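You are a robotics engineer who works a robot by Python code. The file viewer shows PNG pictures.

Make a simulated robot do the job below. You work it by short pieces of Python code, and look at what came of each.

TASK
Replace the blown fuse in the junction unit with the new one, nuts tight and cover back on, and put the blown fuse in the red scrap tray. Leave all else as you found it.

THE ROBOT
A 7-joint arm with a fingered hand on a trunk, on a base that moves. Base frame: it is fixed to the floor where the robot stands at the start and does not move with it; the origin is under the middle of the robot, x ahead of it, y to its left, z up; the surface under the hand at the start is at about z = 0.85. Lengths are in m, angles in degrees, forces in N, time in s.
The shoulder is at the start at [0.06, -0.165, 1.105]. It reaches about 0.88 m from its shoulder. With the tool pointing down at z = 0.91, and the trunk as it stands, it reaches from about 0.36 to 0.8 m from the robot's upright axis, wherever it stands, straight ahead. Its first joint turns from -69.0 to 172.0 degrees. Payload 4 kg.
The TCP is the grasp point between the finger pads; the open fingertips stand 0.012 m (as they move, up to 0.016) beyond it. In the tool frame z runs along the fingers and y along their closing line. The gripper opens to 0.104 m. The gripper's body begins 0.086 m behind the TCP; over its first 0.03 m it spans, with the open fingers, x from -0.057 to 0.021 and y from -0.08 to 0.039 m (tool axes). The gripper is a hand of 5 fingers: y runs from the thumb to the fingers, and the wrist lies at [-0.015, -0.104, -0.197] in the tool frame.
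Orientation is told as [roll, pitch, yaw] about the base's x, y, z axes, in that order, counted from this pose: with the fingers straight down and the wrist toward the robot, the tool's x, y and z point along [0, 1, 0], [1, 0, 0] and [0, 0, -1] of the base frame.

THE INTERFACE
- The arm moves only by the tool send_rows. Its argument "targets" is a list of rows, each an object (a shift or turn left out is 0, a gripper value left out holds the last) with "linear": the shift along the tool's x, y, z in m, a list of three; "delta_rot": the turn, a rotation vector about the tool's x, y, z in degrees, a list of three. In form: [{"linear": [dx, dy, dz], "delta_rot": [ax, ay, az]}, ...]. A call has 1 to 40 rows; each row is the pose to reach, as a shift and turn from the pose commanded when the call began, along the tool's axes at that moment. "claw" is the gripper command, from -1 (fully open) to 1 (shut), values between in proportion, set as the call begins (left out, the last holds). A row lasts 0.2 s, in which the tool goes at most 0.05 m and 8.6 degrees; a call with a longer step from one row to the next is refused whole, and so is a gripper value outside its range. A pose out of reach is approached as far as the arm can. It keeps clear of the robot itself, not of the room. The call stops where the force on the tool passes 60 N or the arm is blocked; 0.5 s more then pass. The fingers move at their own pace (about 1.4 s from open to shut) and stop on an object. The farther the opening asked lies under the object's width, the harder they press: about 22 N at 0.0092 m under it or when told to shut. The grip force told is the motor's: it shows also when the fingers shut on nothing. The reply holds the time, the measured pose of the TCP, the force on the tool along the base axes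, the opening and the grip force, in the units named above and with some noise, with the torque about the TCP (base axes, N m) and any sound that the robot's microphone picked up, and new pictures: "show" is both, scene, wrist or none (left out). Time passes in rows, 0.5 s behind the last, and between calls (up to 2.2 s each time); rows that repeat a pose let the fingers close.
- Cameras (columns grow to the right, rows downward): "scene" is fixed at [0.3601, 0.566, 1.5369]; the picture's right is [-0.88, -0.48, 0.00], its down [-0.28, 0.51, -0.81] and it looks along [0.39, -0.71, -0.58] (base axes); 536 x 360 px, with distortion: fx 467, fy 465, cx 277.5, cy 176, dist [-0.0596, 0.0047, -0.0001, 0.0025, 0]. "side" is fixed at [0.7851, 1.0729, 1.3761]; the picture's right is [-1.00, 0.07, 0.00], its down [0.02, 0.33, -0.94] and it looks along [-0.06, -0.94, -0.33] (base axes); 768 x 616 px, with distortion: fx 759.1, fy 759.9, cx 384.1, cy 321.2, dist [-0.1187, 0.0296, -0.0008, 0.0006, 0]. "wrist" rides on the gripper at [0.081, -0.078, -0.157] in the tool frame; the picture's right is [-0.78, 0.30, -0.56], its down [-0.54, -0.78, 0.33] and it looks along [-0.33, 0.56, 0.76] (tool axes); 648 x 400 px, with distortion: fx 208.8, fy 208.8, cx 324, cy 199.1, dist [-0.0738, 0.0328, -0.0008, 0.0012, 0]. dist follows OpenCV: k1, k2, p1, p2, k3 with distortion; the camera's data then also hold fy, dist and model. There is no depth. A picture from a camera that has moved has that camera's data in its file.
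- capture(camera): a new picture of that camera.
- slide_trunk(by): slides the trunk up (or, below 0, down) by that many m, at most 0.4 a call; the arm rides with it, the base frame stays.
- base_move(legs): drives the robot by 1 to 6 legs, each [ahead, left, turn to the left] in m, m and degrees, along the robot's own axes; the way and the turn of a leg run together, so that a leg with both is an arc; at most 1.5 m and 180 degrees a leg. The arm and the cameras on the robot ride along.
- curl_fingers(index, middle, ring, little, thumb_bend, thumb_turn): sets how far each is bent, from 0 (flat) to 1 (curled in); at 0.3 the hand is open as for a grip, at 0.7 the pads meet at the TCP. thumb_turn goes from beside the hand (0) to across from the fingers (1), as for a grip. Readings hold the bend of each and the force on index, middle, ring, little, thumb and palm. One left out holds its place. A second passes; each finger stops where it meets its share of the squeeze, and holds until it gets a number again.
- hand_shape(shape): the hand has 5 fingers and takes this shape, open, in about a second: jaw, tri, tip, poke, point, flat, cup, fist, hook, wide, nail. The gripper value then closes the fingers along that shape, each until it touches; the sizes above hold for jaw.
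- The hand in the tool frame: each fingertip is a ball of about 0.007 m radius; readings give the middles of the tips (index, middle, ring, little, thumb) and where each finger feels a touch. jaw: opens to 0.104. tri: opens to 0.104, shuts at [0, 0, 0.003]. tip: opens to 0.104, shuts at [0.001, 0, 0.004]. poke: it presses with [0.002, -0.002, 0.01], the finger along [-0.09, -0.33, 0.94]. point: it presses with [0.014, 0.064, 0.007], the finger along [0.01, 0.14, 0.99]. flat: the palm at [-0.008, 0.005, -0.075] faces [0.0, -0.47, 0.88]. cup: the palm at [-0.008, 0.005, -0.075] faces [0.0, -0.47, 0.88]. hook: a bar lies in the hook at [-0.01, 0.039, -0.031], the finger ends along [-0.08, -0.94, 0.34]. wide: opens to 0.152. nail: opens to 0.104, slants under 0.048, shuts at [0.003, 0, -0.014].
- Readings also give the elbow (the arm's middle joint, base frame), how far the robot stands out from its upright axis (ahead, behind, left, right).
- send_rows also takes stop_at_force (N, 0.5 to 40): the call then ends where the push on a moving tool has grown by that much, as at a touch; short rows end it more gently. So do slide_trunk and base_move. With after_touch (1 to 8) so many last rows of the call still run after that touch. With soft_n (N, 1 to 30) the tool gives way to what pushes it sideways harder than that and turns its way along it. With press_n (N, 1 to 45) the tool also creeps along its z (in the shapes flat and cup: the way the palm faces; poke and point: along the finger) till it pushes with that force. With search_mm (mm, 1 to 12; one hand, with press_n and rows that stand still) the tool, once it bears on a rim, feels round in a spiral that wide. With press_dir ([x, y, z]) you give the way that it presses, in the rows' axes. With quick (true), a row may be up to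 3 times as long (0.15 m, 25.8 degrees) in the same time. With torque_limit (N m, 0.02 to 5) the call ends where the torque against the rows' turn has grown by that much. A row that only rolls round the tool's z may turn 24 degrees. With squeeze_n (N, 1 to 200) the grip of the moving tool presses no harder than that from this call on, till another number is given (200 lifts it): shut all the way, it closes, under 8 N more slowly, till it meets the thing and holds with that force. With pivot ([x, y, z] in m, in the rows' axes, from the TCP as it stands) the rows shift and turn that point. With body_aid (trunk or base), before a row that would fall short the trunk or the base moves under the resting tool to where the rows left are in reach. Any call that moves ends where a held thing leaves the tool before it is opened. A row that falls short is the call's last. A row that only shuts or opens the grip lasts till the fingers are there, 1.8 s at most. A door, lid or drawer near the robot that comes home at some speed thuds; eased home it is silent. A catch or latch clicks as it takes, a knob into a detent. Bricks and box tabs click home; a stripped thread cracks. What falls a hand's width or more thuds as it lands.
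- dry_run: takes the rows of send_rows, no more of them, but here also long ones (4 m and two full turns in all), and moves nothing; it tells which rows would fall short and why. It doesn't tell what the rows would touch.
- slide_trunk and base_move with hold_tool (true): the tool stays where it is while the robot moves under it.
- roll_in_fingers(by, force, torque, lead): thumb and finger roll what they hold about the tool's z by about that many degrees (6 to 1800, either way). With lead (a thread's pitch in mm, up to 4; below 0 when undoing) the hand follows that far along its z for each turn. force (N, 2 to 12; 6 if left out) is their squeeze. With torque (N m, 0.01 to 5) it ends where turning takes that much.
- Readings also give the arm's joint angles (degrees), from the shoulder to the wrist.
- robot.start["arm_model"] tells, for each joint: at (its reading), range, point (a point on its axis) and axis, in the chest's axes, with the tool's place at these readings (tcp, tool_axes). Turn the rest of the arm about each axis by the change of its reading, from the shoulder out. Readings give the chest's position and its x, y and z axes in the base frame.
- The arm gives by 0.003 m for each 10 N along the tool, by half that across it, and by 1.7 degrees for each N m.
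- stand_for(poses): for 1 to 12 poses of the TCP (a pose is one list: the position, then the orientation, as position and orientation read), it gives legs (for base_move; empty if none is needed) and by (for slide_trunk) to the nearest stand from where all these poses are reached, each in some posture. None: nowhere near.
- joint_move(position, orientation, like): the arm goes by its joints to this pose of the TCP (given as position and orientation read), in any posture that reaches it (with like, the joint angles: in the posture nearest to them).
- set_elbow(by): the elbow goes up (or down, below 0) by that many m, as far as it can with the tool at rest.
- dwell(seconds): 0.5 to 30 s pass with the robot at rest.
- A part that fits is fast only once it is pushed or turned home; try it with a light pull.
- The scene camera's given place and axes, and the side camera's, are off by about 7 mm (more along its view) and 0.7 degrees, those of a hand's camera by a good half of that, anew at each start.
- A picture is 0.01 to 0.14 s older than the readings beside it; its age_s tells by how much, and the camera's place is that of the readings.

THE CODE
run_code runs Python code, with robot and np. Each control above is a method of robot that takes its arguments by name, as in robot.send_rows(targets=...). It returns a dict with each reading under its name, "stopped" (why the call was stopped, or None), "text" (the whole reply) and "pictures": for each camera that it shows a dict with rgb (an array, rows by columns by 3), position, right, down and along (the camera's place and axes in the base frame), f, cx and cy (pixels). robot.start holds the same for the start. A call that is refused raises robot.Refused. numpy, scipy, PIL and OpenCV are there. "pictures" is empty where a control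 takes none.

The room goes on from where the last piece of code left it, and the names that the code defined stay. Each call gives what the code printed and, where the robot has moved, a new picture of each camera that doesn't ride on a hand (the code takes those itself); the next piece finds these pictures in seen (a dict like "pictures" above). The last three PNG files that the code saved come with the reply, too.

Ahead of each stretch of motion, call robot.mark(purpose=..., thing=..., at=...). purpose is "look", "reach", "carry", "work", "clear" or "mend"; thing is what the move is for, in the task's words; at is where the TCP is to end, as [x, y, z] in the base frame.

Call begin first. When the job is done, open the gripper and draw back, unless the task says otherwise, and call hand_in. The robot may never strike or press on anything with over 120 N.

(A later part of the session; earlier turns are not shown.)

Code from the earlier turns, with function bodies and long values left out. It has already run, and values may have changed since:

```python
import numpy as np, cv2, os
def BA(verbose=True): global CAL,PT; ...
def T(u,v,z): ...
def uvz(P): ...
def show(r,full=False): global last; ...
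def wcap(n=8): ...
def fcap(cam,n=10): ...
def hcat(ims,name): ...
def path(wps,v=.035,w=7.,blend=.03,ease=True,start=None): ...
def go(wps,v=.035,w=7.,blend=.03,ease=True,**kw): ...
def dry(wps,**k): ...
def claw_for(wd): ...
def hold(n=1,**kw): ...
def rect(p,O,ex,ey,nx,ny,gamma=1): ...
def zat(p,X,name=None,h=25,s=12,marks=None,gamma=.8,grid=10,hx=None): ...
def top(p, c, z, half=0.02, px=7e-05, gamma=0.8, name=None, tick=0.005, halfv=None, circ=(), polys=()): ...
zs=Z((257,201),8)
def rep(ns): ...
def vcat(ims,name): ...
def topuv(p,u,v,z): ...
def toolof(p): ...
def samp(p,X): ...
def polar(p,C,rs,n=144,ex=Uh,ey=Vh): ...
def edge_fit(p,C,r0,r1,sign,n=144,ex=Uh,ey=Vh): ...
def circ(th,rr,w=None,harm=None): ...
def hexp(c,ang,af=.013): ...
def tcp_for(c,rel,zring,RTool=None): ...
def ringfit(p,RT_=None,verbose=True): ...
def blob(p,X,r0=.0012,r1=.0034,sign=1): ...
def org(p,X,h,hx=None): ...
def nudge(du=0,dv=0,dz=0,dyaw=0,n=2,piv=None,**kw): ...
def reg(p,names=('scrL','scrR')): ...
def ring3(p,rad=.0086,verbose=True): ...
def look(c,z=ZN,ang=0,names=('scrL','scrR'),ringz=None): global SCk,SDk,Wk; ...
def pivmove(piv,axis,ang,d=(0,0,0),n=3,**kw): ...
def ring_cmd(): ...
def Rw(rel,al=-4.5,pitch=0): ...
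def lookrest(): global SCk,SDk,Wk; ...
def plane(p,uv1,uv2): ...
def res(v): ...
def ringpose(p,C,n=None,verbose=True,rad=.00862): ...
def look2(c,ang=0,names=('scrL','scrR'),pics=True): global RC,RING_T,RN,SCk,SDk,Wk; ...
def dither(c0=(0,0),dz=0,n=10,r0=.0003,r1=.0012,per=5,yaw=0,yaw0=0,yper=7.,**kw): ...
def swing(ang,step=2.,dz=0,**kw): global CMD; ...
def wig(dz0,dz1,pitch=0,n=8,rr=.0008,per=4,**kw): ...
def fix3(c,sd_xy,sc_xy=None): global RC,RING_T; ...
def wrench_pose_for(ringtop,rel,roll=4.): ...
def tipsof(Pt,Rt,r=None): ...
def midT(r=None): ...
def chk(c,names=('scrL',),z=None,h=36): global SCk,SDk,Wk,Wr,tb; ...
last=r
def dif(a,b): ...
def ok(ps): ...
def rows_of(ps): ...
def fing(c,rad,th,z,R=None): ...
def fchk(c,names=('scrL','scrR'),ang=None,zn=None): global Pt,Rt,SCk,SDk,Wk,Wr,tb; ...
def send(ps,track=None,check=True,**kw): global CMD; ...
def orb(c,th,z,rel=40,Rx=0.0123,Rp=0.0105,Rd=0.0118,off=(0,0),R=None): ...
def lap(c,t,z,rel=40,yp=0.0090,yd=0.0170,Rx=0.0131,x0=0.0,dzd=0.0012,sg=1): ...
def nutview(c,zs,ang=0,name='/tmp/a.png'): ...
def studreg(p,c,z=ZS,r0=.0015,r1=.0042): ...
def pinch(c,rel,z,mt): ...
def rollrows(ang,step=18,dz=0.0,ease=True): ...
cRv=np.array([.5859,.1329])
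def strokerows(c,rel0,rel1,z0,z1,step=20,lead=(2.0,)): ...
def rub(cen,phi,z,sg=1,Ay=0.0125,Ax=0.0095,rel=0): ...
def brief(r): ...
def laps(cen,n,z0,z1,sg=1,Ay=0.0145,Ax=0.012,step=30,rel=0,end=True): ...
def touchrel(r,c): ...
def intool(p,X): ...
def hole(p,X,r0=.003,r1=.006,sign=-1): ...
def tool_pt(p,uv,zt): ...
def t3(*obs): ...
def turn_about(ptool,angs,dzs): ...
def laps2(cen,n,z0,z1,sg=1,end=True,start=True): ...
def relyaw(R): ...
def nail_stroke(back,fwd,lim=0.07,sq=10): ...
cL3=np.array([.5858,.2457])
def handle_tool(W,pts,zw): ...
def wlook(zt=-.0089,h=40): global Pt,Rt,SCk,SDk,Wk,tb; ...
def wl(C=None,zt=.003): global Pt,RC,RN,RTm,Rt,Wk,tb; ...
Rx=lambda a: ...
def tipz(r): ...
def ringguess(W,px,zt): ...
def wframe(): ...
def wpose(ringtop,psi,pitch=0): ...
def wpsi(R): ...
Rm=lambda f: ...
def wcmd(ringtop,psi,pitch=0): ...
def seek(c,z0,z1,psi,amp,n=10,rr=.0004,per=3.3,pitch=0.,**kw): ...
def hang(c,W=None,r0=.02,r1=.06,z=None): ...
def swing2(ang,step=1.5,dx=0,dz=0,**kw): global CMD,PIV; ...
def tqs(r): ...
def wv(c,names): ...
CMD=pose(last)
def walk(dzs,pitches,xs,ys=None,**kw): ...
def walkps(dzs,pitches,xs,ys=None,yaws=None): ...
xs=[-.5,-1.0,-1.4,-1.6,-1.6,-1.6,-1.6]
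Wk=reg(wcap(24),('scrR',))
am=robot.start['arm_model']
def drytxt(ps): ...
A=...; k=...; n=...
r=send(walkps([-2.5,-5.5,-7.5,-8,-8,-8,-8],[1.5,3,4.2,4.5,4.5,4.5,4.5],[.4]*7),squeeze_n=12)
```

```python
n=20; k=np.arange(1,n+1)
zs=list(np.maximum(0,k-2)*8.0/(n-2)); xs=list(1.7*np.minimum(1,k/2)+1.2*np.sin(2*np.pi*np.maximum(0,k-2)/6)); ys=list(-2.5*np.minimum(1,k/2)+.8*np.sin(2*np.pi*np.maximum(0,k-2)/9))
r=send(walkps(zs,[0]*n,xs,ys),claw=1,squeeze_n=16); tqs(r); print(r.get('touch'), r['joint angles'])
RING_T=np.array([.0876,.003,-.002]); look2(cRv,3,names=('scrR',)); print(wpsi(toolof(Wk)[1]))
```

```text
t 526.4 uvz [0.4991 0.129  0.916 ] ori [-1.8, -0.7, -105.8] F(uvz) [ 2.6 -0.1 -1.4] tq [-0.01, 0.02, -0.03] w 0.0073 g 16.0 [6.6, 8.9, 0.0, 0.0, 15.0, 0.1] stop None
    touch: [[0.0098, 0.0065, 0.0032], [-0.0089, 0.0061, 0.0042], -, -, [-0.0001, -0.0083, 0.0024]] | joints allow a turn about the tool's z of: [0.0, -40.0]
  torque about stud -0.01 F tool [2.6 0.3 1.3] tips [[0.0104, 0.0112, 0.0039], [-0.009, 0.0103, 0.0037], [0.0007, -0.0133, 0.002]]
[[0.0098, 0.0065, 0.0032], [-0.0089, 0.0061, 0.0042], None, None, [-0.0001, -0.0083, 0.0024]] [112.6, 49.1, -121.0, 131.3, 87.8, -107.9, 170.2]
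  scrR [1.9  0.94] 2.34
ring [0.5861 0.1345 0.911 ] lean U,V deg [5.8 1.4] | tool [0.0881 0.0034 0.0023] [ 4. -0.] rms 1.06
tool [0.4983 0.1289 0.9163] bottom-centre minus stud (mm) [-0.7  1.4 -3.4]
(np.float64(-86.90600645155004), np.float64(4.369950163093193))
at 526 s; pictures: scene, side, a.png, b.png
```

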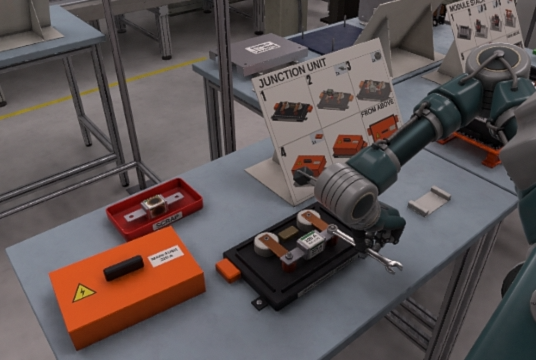

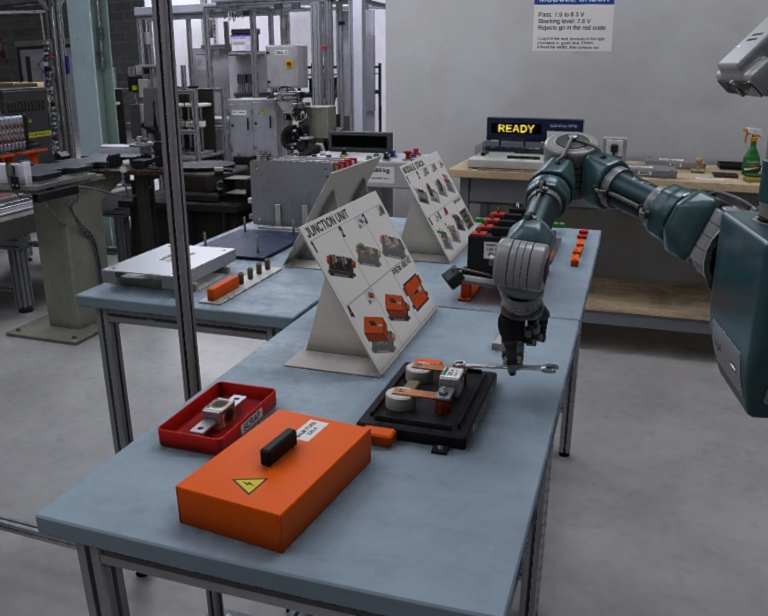

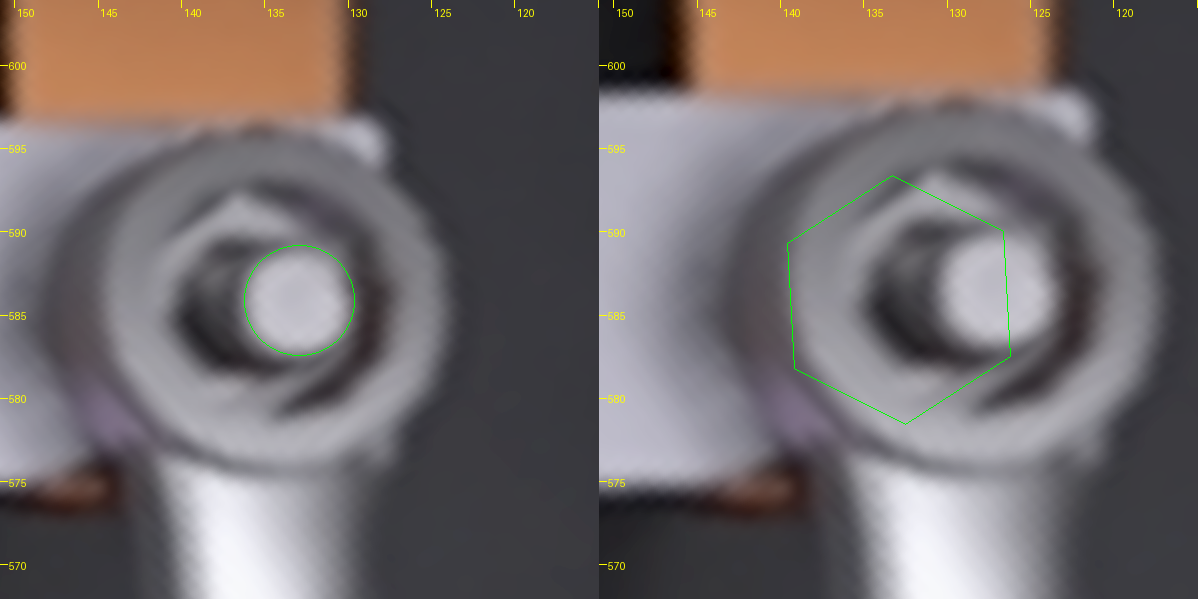

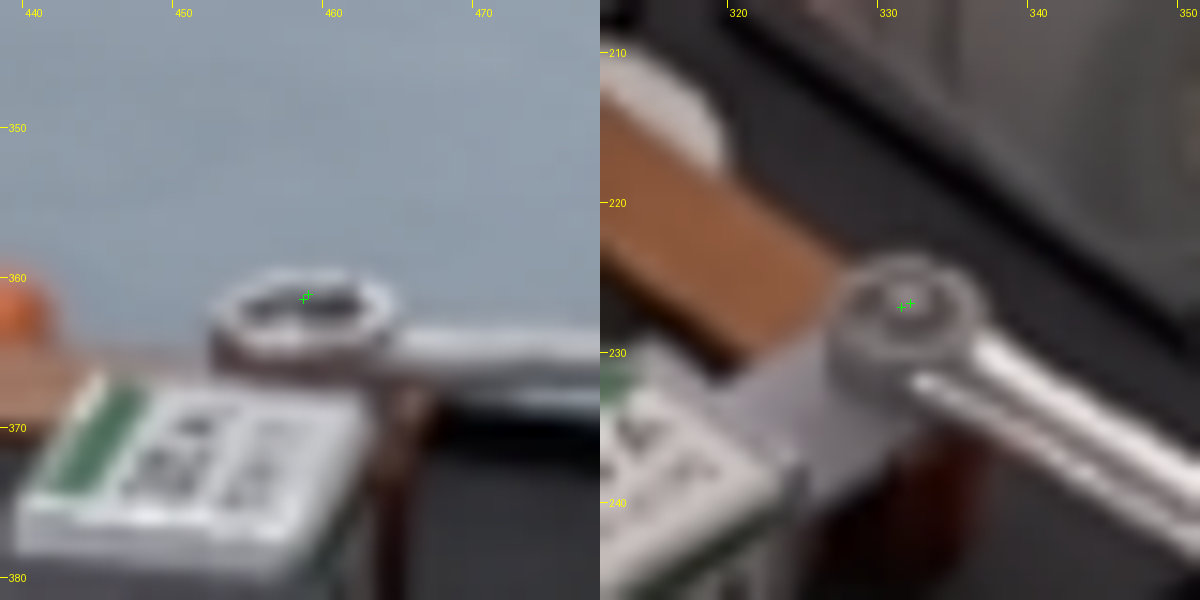

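```python
robot.mark(purpose='clear',thing='wrench',at=[float(x) for x in CMD[0]+[0,0,.012]])
r=send(walkps([-2.5,-5,-5.5],[0]*3,[.5,.5,.5])); tqs(r); print(r['bend'])
r=robot.curl_fingers(ring=0.80); show(r); print(r['bend'],r['fingertips'],r.get('touch'))
Wk=wcap(4); Pt,Rt=toolof(Wk); tb=np.array([Pt+Rt@np.array(t) for t in r['fingertips']])
SDk=fcap('side',6); SCk=fcap('scene',6)
hcat([zat(Wk,Pt,h=40,s=8,marks=tb),zat(SCk,Pt,h=32,s=10,marks=tb)],'/tmp/b.png')
```

```text
t 527.5 uvz [0.499  0.1296 0.9111] ori [-1.8, -0.7, -105.8] F(uvz) [-1.3  0.  -0.9] tq [0.0, -0.01, -0.01] w 0.0074 g 15.9 [6.0, 9.3, 0.1, 0.1, 15.4, 0.0] stop None
    touch: [[0.0092, 0.0079, 0.0026], [-0.009, 0.006, 0.0038], -, -, [0.0003, -0.0087, 0.0035]] | joints allow a turn about the tool's z of: [0.0, -40.0]
  torque about stud -0.02 F tool [-1.3 -0.2  0.9] tips [[0.0094, 0.0114, 0.0043], [-0.009, 0.0103, 0.0037], [0.0007, -0.0133, 0.002]]
[0.67, 0.68, 1.0, 1.0, 0.67, 1.0]
t 528.4 uvz [0.4989 0.1298 0.9111] ori [-1.8, -0.7, -105.8] F(uvz) [-0.6 -0.1 -0.7] tq [0.03, -0.01, -0.01] w 0.0097 g 15.5 [6.3, 8.8, 0.0, 0.0, 15.0, 0.0] stop None
    mean force: [-0.03, -0.25, -0.89] | touch: [[0.0077, 0.0069, 0.0041], [-0.008, 0.0054, 0.004], -, -, [0.0, -0.007, 0.0029]]
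[0.67, 0.68, 0.95, 1.0, 0.67, 1.0] [[0.0077, 0.0111, 0.0041], [-0.0079, 0.0092, 0.0041], [-0.0252, -0.0064, -0.0551], [-0.0379, -0.0055, -0.0712], [-0.0003, -0.012, 0.0029]] [[0.0077, 0.0069, 0.0041], [-0.008, 0.0054, 0.004], None, None, [0.0, -0.007, 0.0029]]
at 528 s; pictures: scene, side, b.png
```

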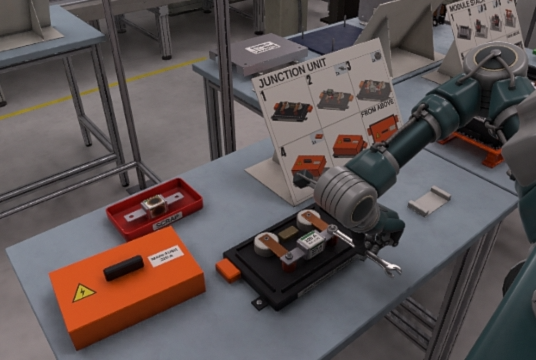

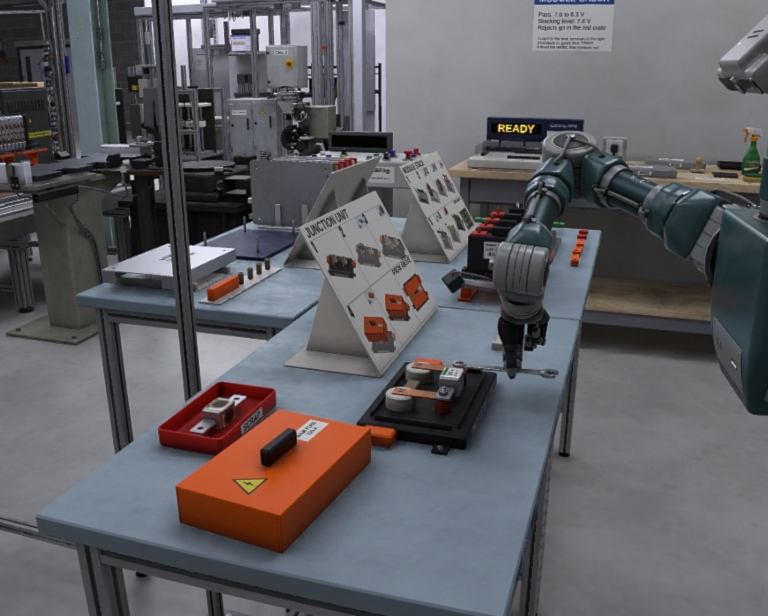

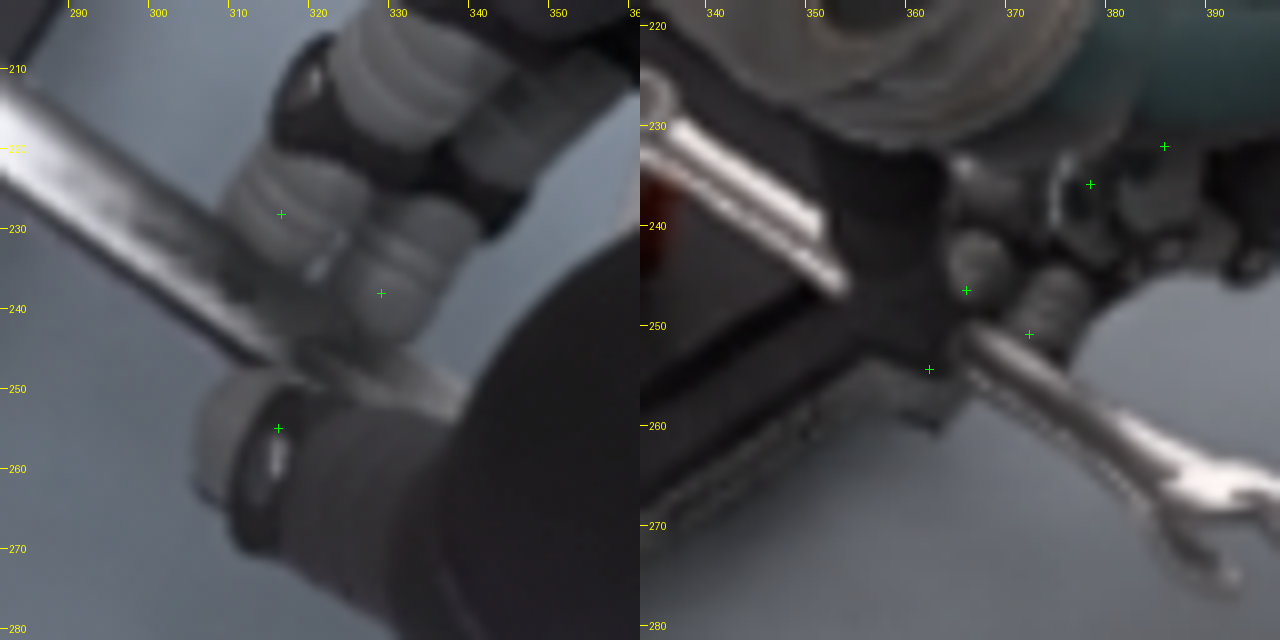

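```python
print(last['text'])
r=robot.curl_fingers(ring=0.79); show(r); print(r['bend'],r['fingertips'],r.get('touch'))
```

```text
clock: 528.4
position: [0.5118, -0.0621, 0.9111]
orientation: [-1.8, -0.7, -105.8]
wrist_force: [-0.6, 0.1, -0.7]
mean force: [-0.03, -0.25, -0.89]
torque: [0.03, -0.01, -0.01]
gripper_width: 0.0097
finger_force: 15.5
shape: fingers
bend: [0.67, 0.68, 0.95, 1.0, 0.67, 1.0]
finger forces: [6.3, 8.8, 0.0, 0.0, 15.0, 0.0]
fingertips: [[0.0077, 0.0111, 0.0041], [-0.0079, 0.0092, 0.0041], [-0.0252, -0.0064, -0.0551], [-0.0379, -0.0055, -0.0712], [-0.0003, -0.012, 0.0029]]
touch: [[0.0077, 0.0069, 0.0041], [-0.008, 0.0054, 0.004], -, -, [0.0, -0.007, 0.0029]]
joint angles: [112.0, 48.5, -122.2, 131.1, 86.9, -106.7, 170.7]
elbow: [0.39, -0.2134, 1.2236]
trunk travel left (down, up): [-0.638, 0.272]
robot x, y, heading: [0.2055, 0.2461, -12.9]
stands out: [0.412, 0.24, 0.24, 0.487]
chest position: [0.2039, 0.2403, 1.1424]
chest axes: [[0.9749, -0.2224, -0.0022], [0.2224, 0.9749, 0.0028], [0.0015, -0.0032, 1.0]]
t 529.3 uvz [0.4989 0.1298 0.9111] ori [-1.8, -0.7, -105.8] F(uvz) [-0.5 -0.6 -0.7] tq [0.01, 0.02, 0.0] w 0.0097 g 14.9 [6.1, 8.8, 0.0, 0.0, 14.9, 0.0] stop None
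    mean force: [-0.23, -0.01, -0.76] | touch: [[0.0081, 0.0068, 0.0033], [-0.008, 0.0065, 0.0036], -, -, [0.0003, -0.0075, 0.0032]]
[0.67, 0.68, 0.9, 1.0, 0.67, 1.0] [[0.0077, 0.0111, 0.0041], [-0.0079, 0.0092, 0.0041], [-0.0251, -0.0097, -0.0469], [-0.0379, -0.0055, -0.0712], [-0.0003, -0.012, 0.0029]] [[0.0081, 0.0068, 0.0033], [-0.008, 0.0065, 0.0036], None, None, [0.0003, -0.0075, 0.0032]]
at 529 s; pictures: scene, side
```

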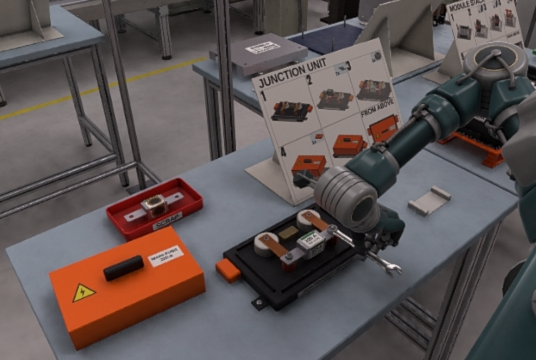

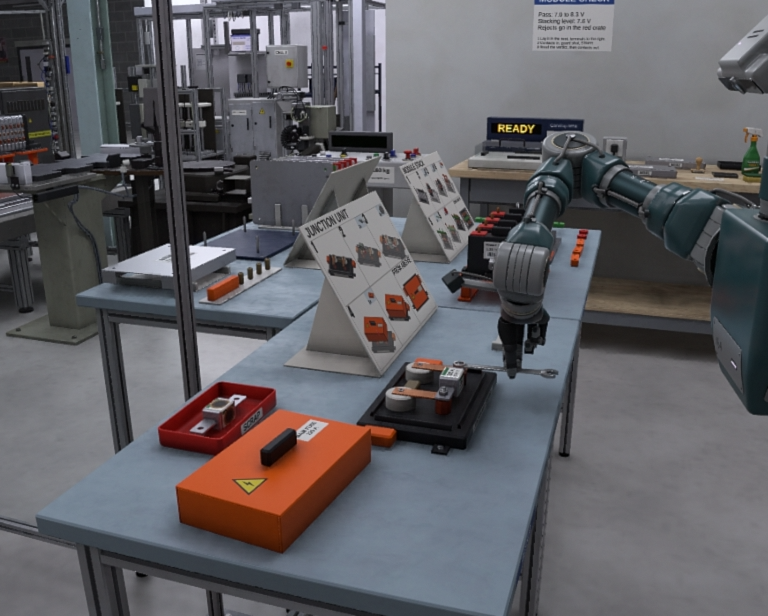

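```python
r=robot.curl_fingers(ring=0.765); show(r); print(r['bend'],r['fingertips'][2])
r=robot.dwell(seconds=2.0); show(r); print(r['bend'],r['fingertips'],r.get('touch'))
```

```text
t 530.2 uvz [0.4989 0.1298 0.9111] ori [-1.8, -0.7, -105.8] F(uvz) [-0.7 -0.8 -1.3] tq [0.0, 0.02, -0.03] w 0.0097 g 15.0 [6.3, 8.8, 0.1, 0.1, 14.9, 0.0] stop None
    mean force: [-0.44, -0.1, -0.67] | touch: [[0.0087, 0.0072, 0.0042], [-0.0076, 0.0052, 0.0034], -, -, [0.0003, -0.007, 0.0032]]
[0.67, 0.68, 0.87, 1.0, 0.67, 1.0] [-0.0247, -0.0091, -0.0394]
t 532.2 uvz [0.4989 0.1298 0.9111] ori [-1.8, -0.7, -105.8] F(uvz) [-0.6  0.3 -1.2] tq [0.03, 0.01, 0.0] w 0.0097 g 15.3 [6.3, 8.8, 0.1, 0.0, 14.9, 0.0] stop None
    mean force: [-0.37, -0.05, -0.73] | touch: [[0.0085, 0.0064, 0.0043], [-0.0079, 0.0067, 0.0027], -, -, [0.0, -0.007, 0.0028]]
[0.67, 0.68, 0.86, 1.0, 0.67, 1.0] [[0.0077, 0.0111, 0.0041], [-0.0079, 0.0092, 0.0041], [-0.0247, -0.0106, -0.0363], [-0.0379, -0.0055, -0.0712], [-0.0003, -0.012, 0.0029]] [[0.0085, 0.0064, 0.0043], [-0.0079, 0.0067, 0.0027], None, None, [0.0, -0.007, 0.0028]]
at 532 s; pictures: scene, side
```

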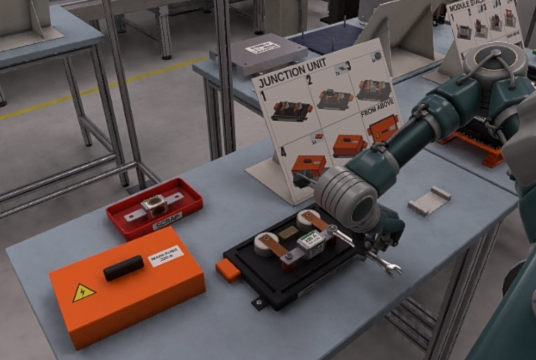

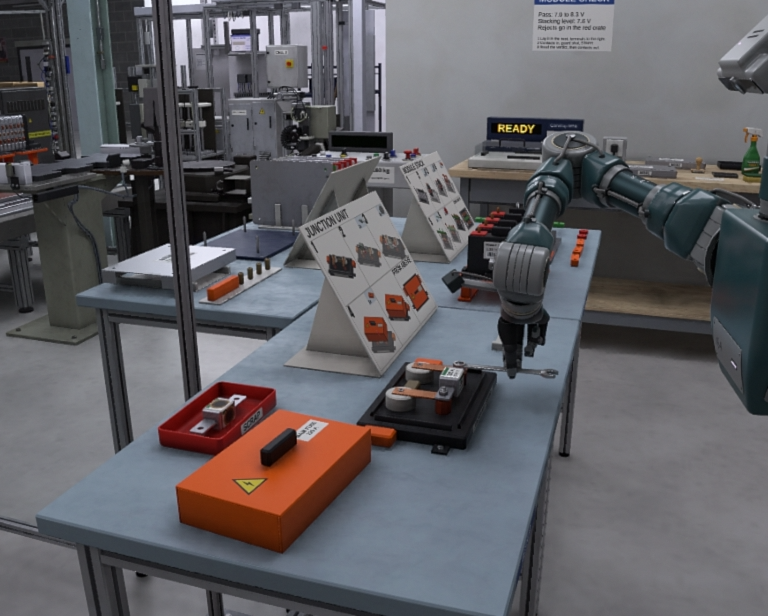

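```python
for i in range(3):
    b=last['bend'][2]; z=last['fingertips'][2][2]
    if z>-.014 or last['finger forces'][2]>.4: break
    r=robot.curl_fingers(ring=0.725); last=r; print(r['clock'],r['bend'],r['fingertips'][2],r['finger forces'],r['mean force'])
```

```text
533.1 [0.67, 0.68, 0.83, 1.0, 0.67, 1.0] [-0.0246, -0.0078, -0.0289] [6.3, 8.7, 0.0, 0.0, 14.9, 0.0] [0.07, -0.1, -0.84]
534.0 [0.67, 0.68, 0.8, 1.0, 0.67, 1.0] [-0.0259, -0.0067, -0.0217] [6.3, 8.8, 0.0, 0.1, 14.9, 0.0] [-0.08, -0.15, -0.46]
534.9 [0.67, 0.68, 0.78, 1.0, 0.67, 1.0] [-0.0262, -0.0048, -0.0164] [6.3, 8.8, 0.0, 0.0, 14.9, 0.0] [0.08, -0.11, -0.67]
at 535 s; pictures: scene, side
```

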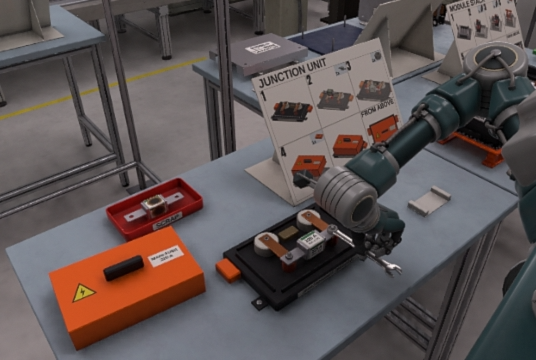

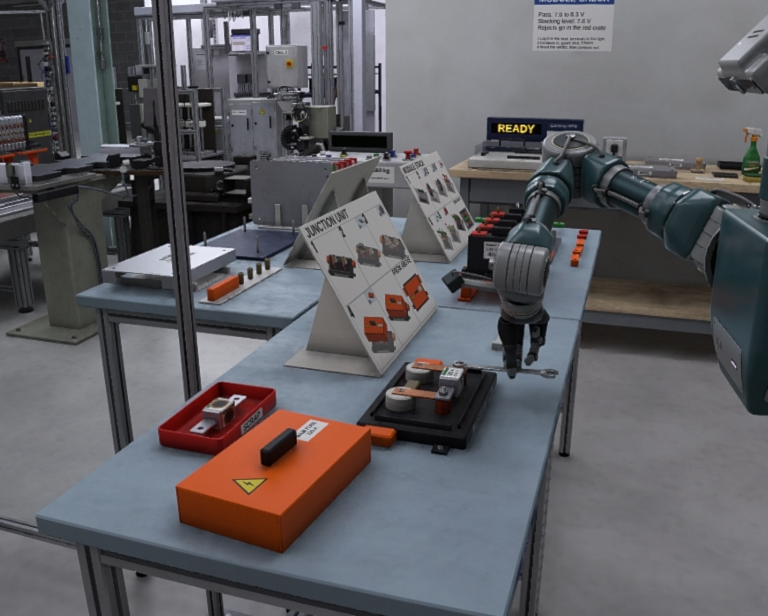

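```python
r=robot.curl_fingers(ring=0.63); last=r; print(r['clock'],r['bend'],r['fingertips'],r['finger forces'],r['mean force'],r.get('touch'))
RING_T=np.array([.0876,.003,-.002]); look2(cRv,3,names=('scrR',)); print(wpsi(toolof(Wk)[1]))
hcat([zat(SDk,T(.53,.133,.91),h=22,s=9,hx=70)],'/tmp/c.png')
```

```text
535.8 [0.67, 0.68, 0.71, 1.0, 0.67, 1.0] [[0.0077, 0.0111, 0.0041], [-0.0079, 0.0092, 0.0041], [-0.0284, 0.0097, -0.0052], [-0.0379, -0.0055, -0.0712], [-0.0003, -0.012, 0.0029]] [6.3, 8.8, 0.0, 0.2, 14.9, 0.0] [-0.14, 0.05, -0.58] [[0.0073, 0.0066, 0.0039], [-0.0078, 0.0061, 0.0028], None, None, [0.0007, -0.007, 0.0033]]
  scrR [ 1.57 -0.15] 2.25
ring [0.5859 0.1338 0.9089] lean U,V deg [2.  3.1] | tool [ 0.0877  0.0049 -0.0007] [ 0.4 -2.2] rms 0.75
tool [0.4982 0.1298 0.911 ] bottom-centre minus stud (mm) [-0.3  0.4 -5.6]
(np.float64(-87.93285745095802), np.float64(2.364697394966447))
at 536 s; pictures: scene, side, a.png, b.png, c.png
```

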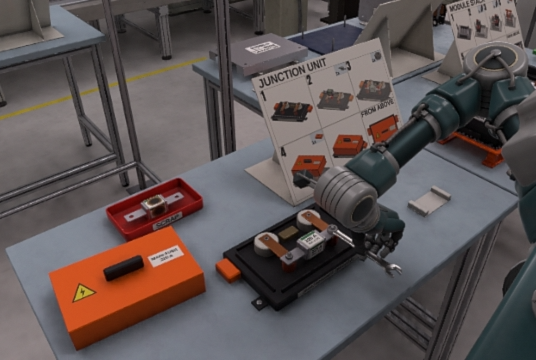

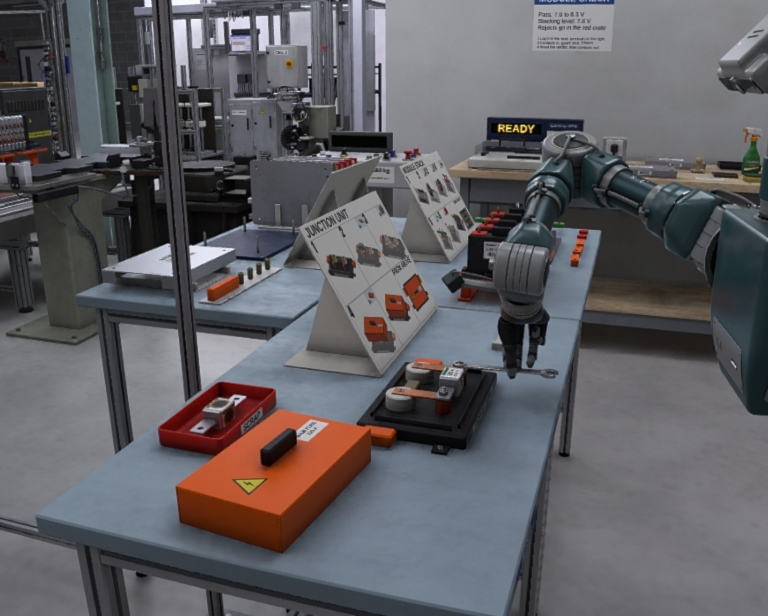

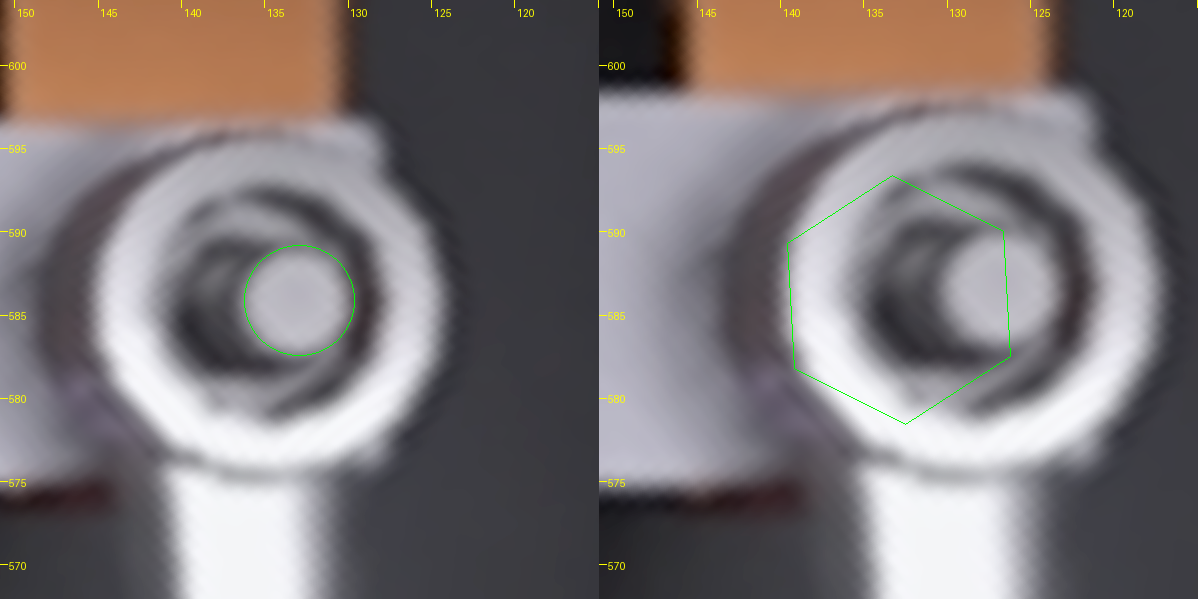

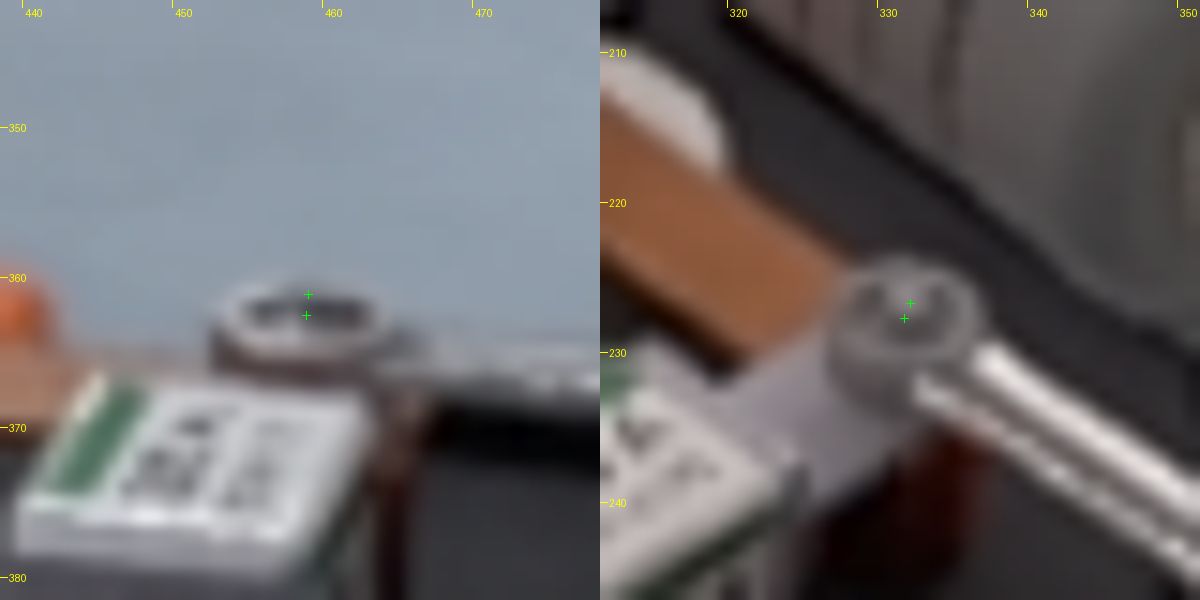

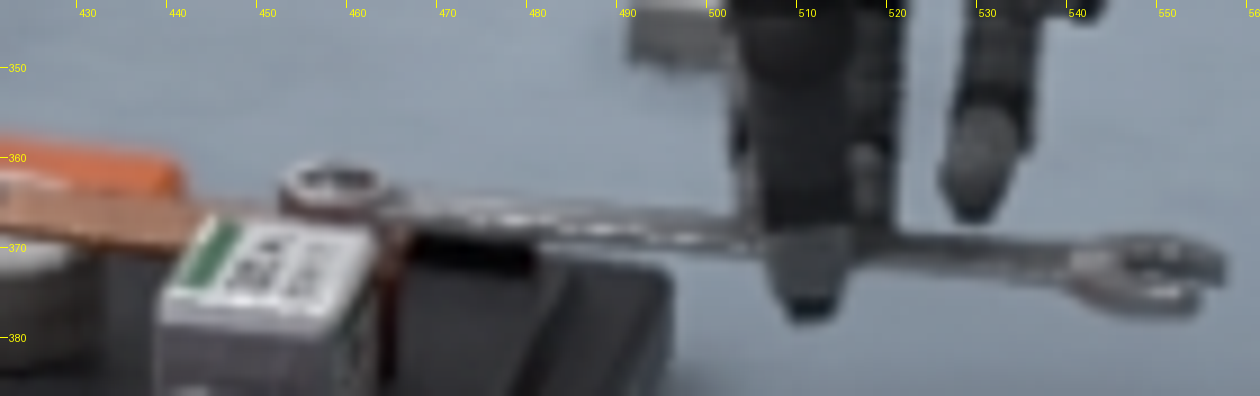

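```python
r=robot.curl_fingers(ring=0.727); last=r; print(r['clock'],r['bend'],r['fingertips'],r['finger forces'],r['mean force'],r.get('touch'))
n=8; k=np.arange(1,n+1)
ps=walkps(list(k*3.2/n),list(-3.3*k/n),[0,.4,.6,.1,-.4,0,.6,.3],None,list(.3*k/n))
r=send(ps); tqs(r); print(r.get('touch'), r['fingertips'][2], r['joint angles'])
RING_T=np.array([.0876,.004,.002]); look2(cRv,3,names=('scrR',)); print(wpsi(toolof(Wk)[1]))
hcat([zat(SDk,T(.53,.133,.91),h=22,s=9,hx=70)],'/tmp/c.png')
```

```text
537.1 [0.67, 0.68, 0.71, 1.0, 0.67, 1.0] [[0.0077, 0.0111, 0.0041], [-0.0079, 0.0097, 0.0029], [-0.0264, 0.006, -0.001], [-0.0379, -0.0055, -0.0712], [0.0004, -0.0131, 0.0032]] [6.7, 5.4, 3.8, 0.1, 15.8, 0.0] [-0.02, 0.34, -0.91] [[0.0081, 0.007, 0.004], [-0.0076, 0.006, 0.0027], [-0.0292, 0.0039, 0.0063], None, [0.0005, -0.0076, 0.0032]]
t 539.2 uvz [0.4985 0.131  0.9124] ori [1.3, -0.7, -105.7] F(uvz) [ 0.5  0.5 -1.5] tq [-0.01, -0.01, -0.01] w 0.0104 g 16.3 [7.8, 4.2, 4.6, 0.1, 15.9, 0.0] stop None
    touch: [[0.0091, 0.0069, 0.0038], [-0.0075, 0.0037, 0.0029], [-0.0244, 0.0013, 0.004], -, [0.0009, -0.0076, 0.0039]] | joints allow a turn about the tool's z of: [0.0, -30.0]
  torque about stud -0.06 F tool [ 0.6 -0.5  1.5] tips [[0.0074, 0.0126, 0.0043], [-0.0077, 0.0085, 0.0025], [0.0017, -0.014, 0.0035]]
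[[0.0091, 0.0069, 0.0038], [-0.0075, 0.0037, 0.0029], [-0.0244, 0.0013, 0.004], None, [0.0009, -0.0076, 0.0039]] [-0.0274, 0.0027, -0.0012] [110.4, 50.0, -119.3, 133.1, 84.5, -108.9, 173.0]
  scrR [2.63 0.82] 2.22
ring [0.5868 0.1347 0.9155] lean U,V deg [23. 41.] | tool [0.088  0.0038 0.0012] [ 28. -38.] rms 1.7
tool [0.4989 0.1293 0.9143] bottom-centre minus stud (mm) [-2.7 -4.6  4.8]
(np.float64(-87.00201803362255), np.float64(0.20199614142396605))
at 539 s; pictures: scene, side, a.png, b.png, c.png
```

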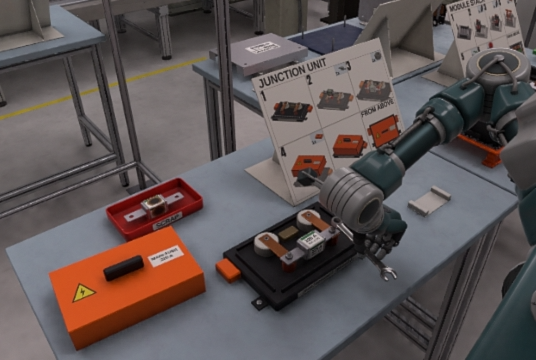

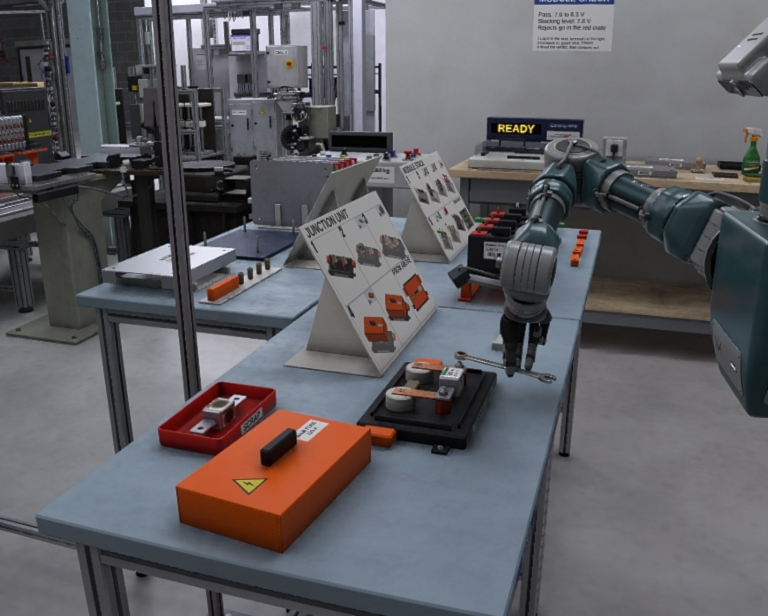

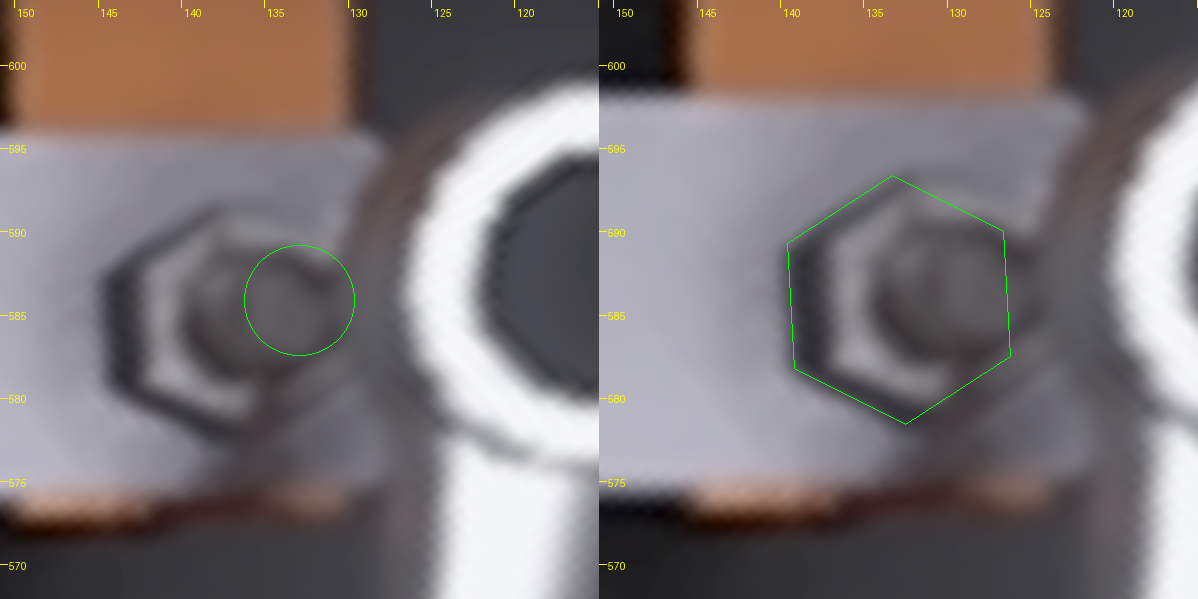

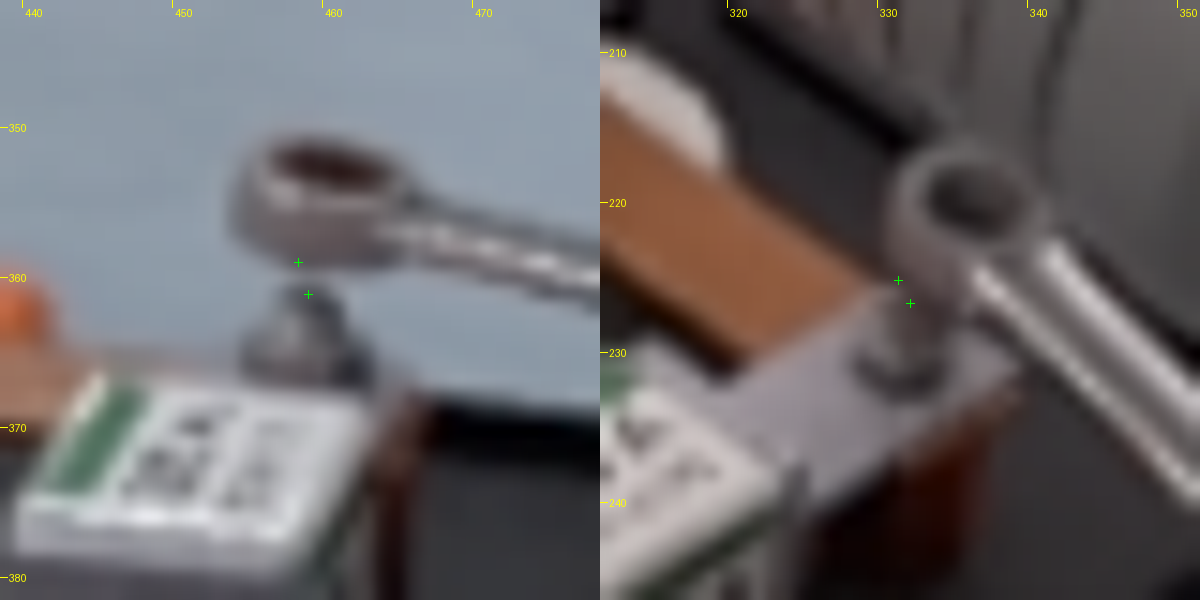

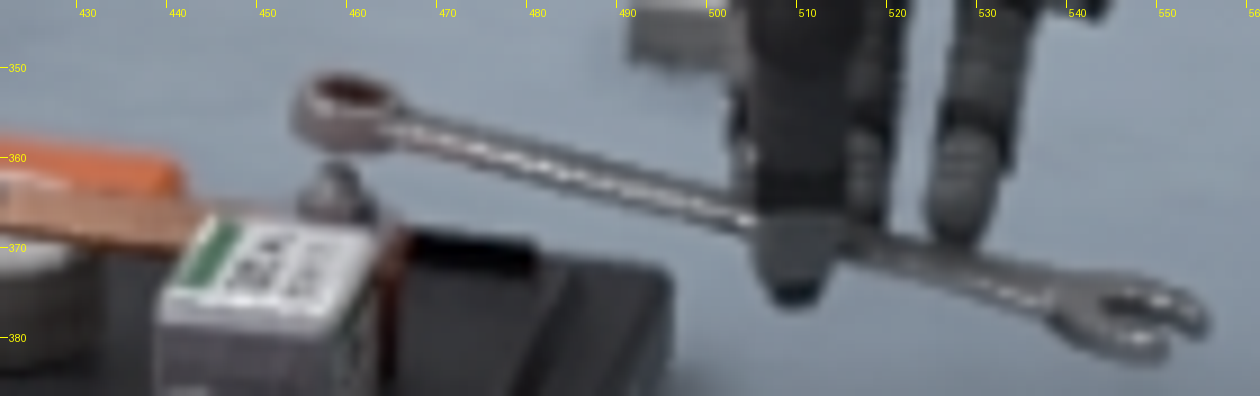

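```python
r=robot.curl_fingers(ring=0.56); show(r); print(r['bend'],r['fingertips'],r.get('touch'))
Wk=wcap(8); Pt,Rt=toolof(Wk); tb=np.array([Pt+Rt@np.array(t) for t in r['fingertips']])
SDk=fcap('side',8)
hcat([zat(SDk,T(.53,.133,.91),h=22,s=9,hx=70)],'/tmp/c.png')
hcat([zat(Wk,Pt+Rt@np.array([.045,0,0]),h=55,s=6,hx=90,marks=tb)],'/tmp/b.png')
```

```text
t 540.0 uvz [0.4982 0.131  0.9121] ori [1.2, -0.7, -105.7] F(uvz) [ 0.2  0.2 -0.7] tq [0.0, 0.0, -0.03] w 0.01 g 15.0 [6.8, 8.2, 0.0, 0.0, 15.1, 0.0] stop None
    mean force: [-0.03, -0.23, -0.87] | touch: [[0.0077, 0.0071, 0.0037], [-0.0065, 0.0072, 0.003], -, -, [0.0002, -0.0072, 0.003]]
[0.67, 0.67, 0.67, 1.0, 0.67, 1.0] [[0.0074, 0.0126, 0.0043], [-0.0077, 0.0109, 0.0041], [-0.0253, 0.0138, -0.0021], [-0.0379, -0.0055, -0.0712], [0.0002, -0.0119, 0.0036]] [[0.0077, 0.0071, 0.0037], [-0.0065, 0.0072, 0.003], None, None, [0.0002, -0.0072, 0.003]]
at 540 s; pictures: scene, side, c.png, b.png
```

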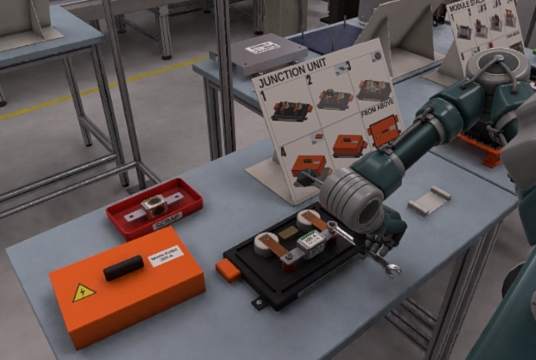

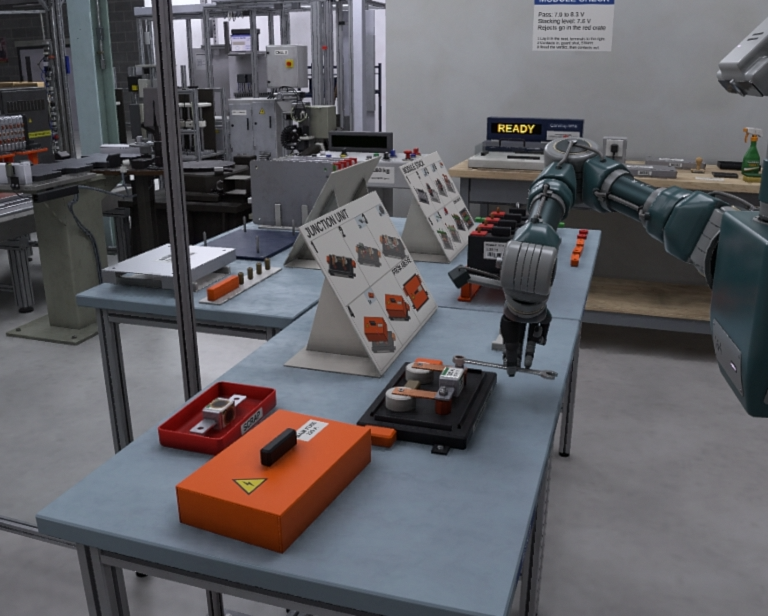

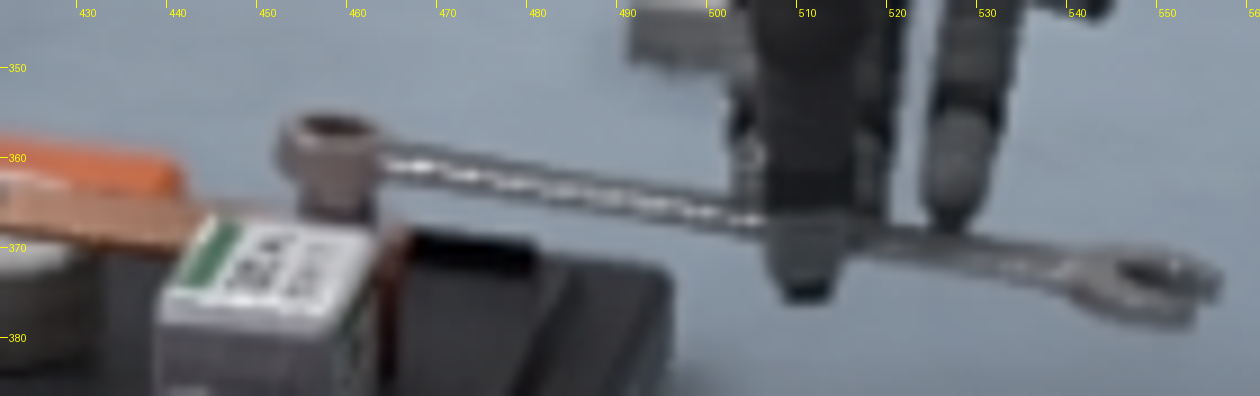

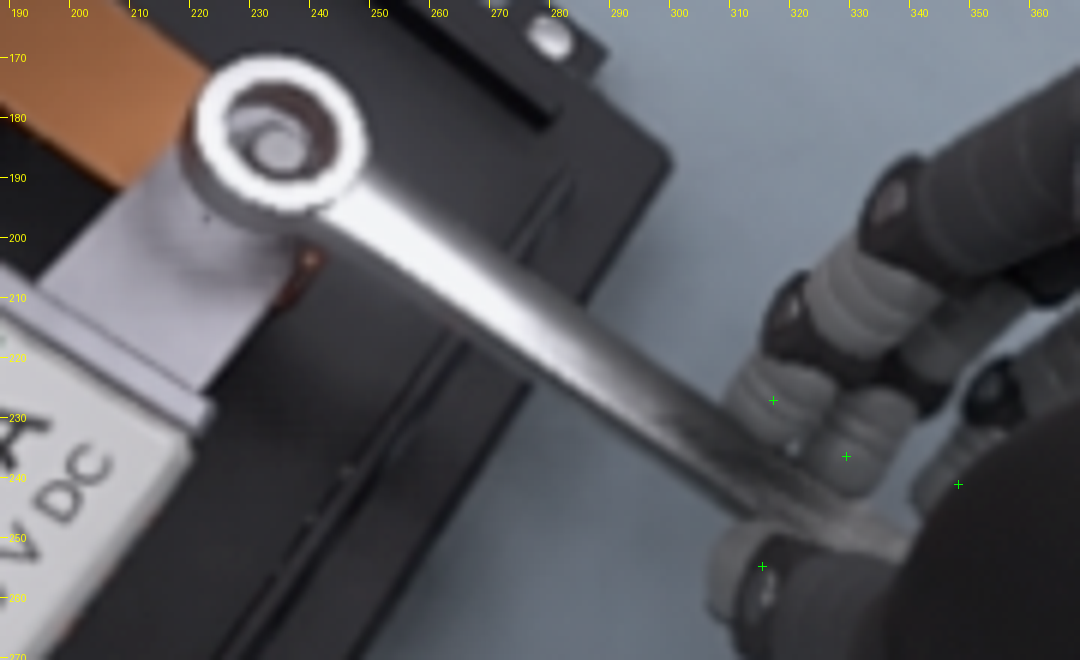

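```python
RC,RN=ringpose(Wk,ringguess(Wk,(235.3,183),-.003)); RING_T=Rt.T@(RC-Pt); print(RING_T,wpsi(Rt))
SCk=fcap('scene',16); SDk=fcap('side',16)
print({k:uvz(v).round(4) for k,v in PT.items()})
hcat([top(SCk,(.72,.43),.8998,half=.14,halfv=.22,px=5.5e-4,tick=.02,circ=[(*cL3,.168),(*cL3,.088)]),top(SDk,(.72,.43),.8998,half=.14,halfv=.22,px=5.5e-4,tick=.02,circ=[(*cL3,.168)])],'/tmp/a.png')
top(SCk,(.63,.2457),.8975,half=.06,halfv=.05,px=2e-4,tick=.01,circ=[(*cL3,.0755)],name='/tmp/b.png');
```

```text
ring [0.5883 0.1364 0.9208] lean U,V deg [-3.2 -1.7] | tool [ 0.0873  0.003  -0.0046] [-1.9  2. ] rms 0.73
[ 0.08727184  0.00303662 -0.00456921] (np.float64(-86.46702967843707), np.float64(-3.477133975159236))
{'A': array([0.5431, 0.3093, 0.9229]), 'B': array([0.6927, 0.3096, 0.9229]), 'C': array([0.6929, 0.0696, 0.9231]), 'D': array([0.5426, 0.0696, 0.9229]), 't1': array([0.6382, 0.2679, 0.9233]), 't2': array([0.5992, 0.2893, 0.9233]), 't3': array([0.599 , 0.2462, 0.9233]), 'l1': array([0.6026, 0.0804, 0.9232]), 'l2': array([0.634 , 0.0808, 0.9231]), 'l3': array([0.6022, 0.1417, 0.9232]), 'Db': array([0.5428, 0.0689, 0.8696]), 'Ab': array([0.5427, 0.3098, 0.8697]), 'sTL': array([0.8855, 0.1005, 1.1141]), 'sTR': array([ 0.8859, -0.3219,  1.1144]), 'scr': array([0.5681, 0.3322, 0.8549]), 'fh1': array([0.6152, 0.5248, 0.8645]), 'tabFL': array([1.0197, 0.6579, 0.8447]), 'ring': array([ 0.5475, -0.0746,  0.8708]), 'scrL': array([0.6546, 0.2455, 0.8983]), 'scrR': array([0.6543, 0.1333, 0.8983]), 'scrF': array([0.5673, 0.0472, 0.8551]), 'studL': array([0.586 , 0.2457, 0.9109]), 'studR': array([0.5858, 0.1332, 0.9108]), 'barLL': array([0.6668, 0.2566, 0.8955]), 'barLR': array([0.6668, 0.235 , 0.8955]), 'barRL': array([0.6664, 0.1438, 0.8955])}
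at 540 s; pictures: a.png, b.png
```

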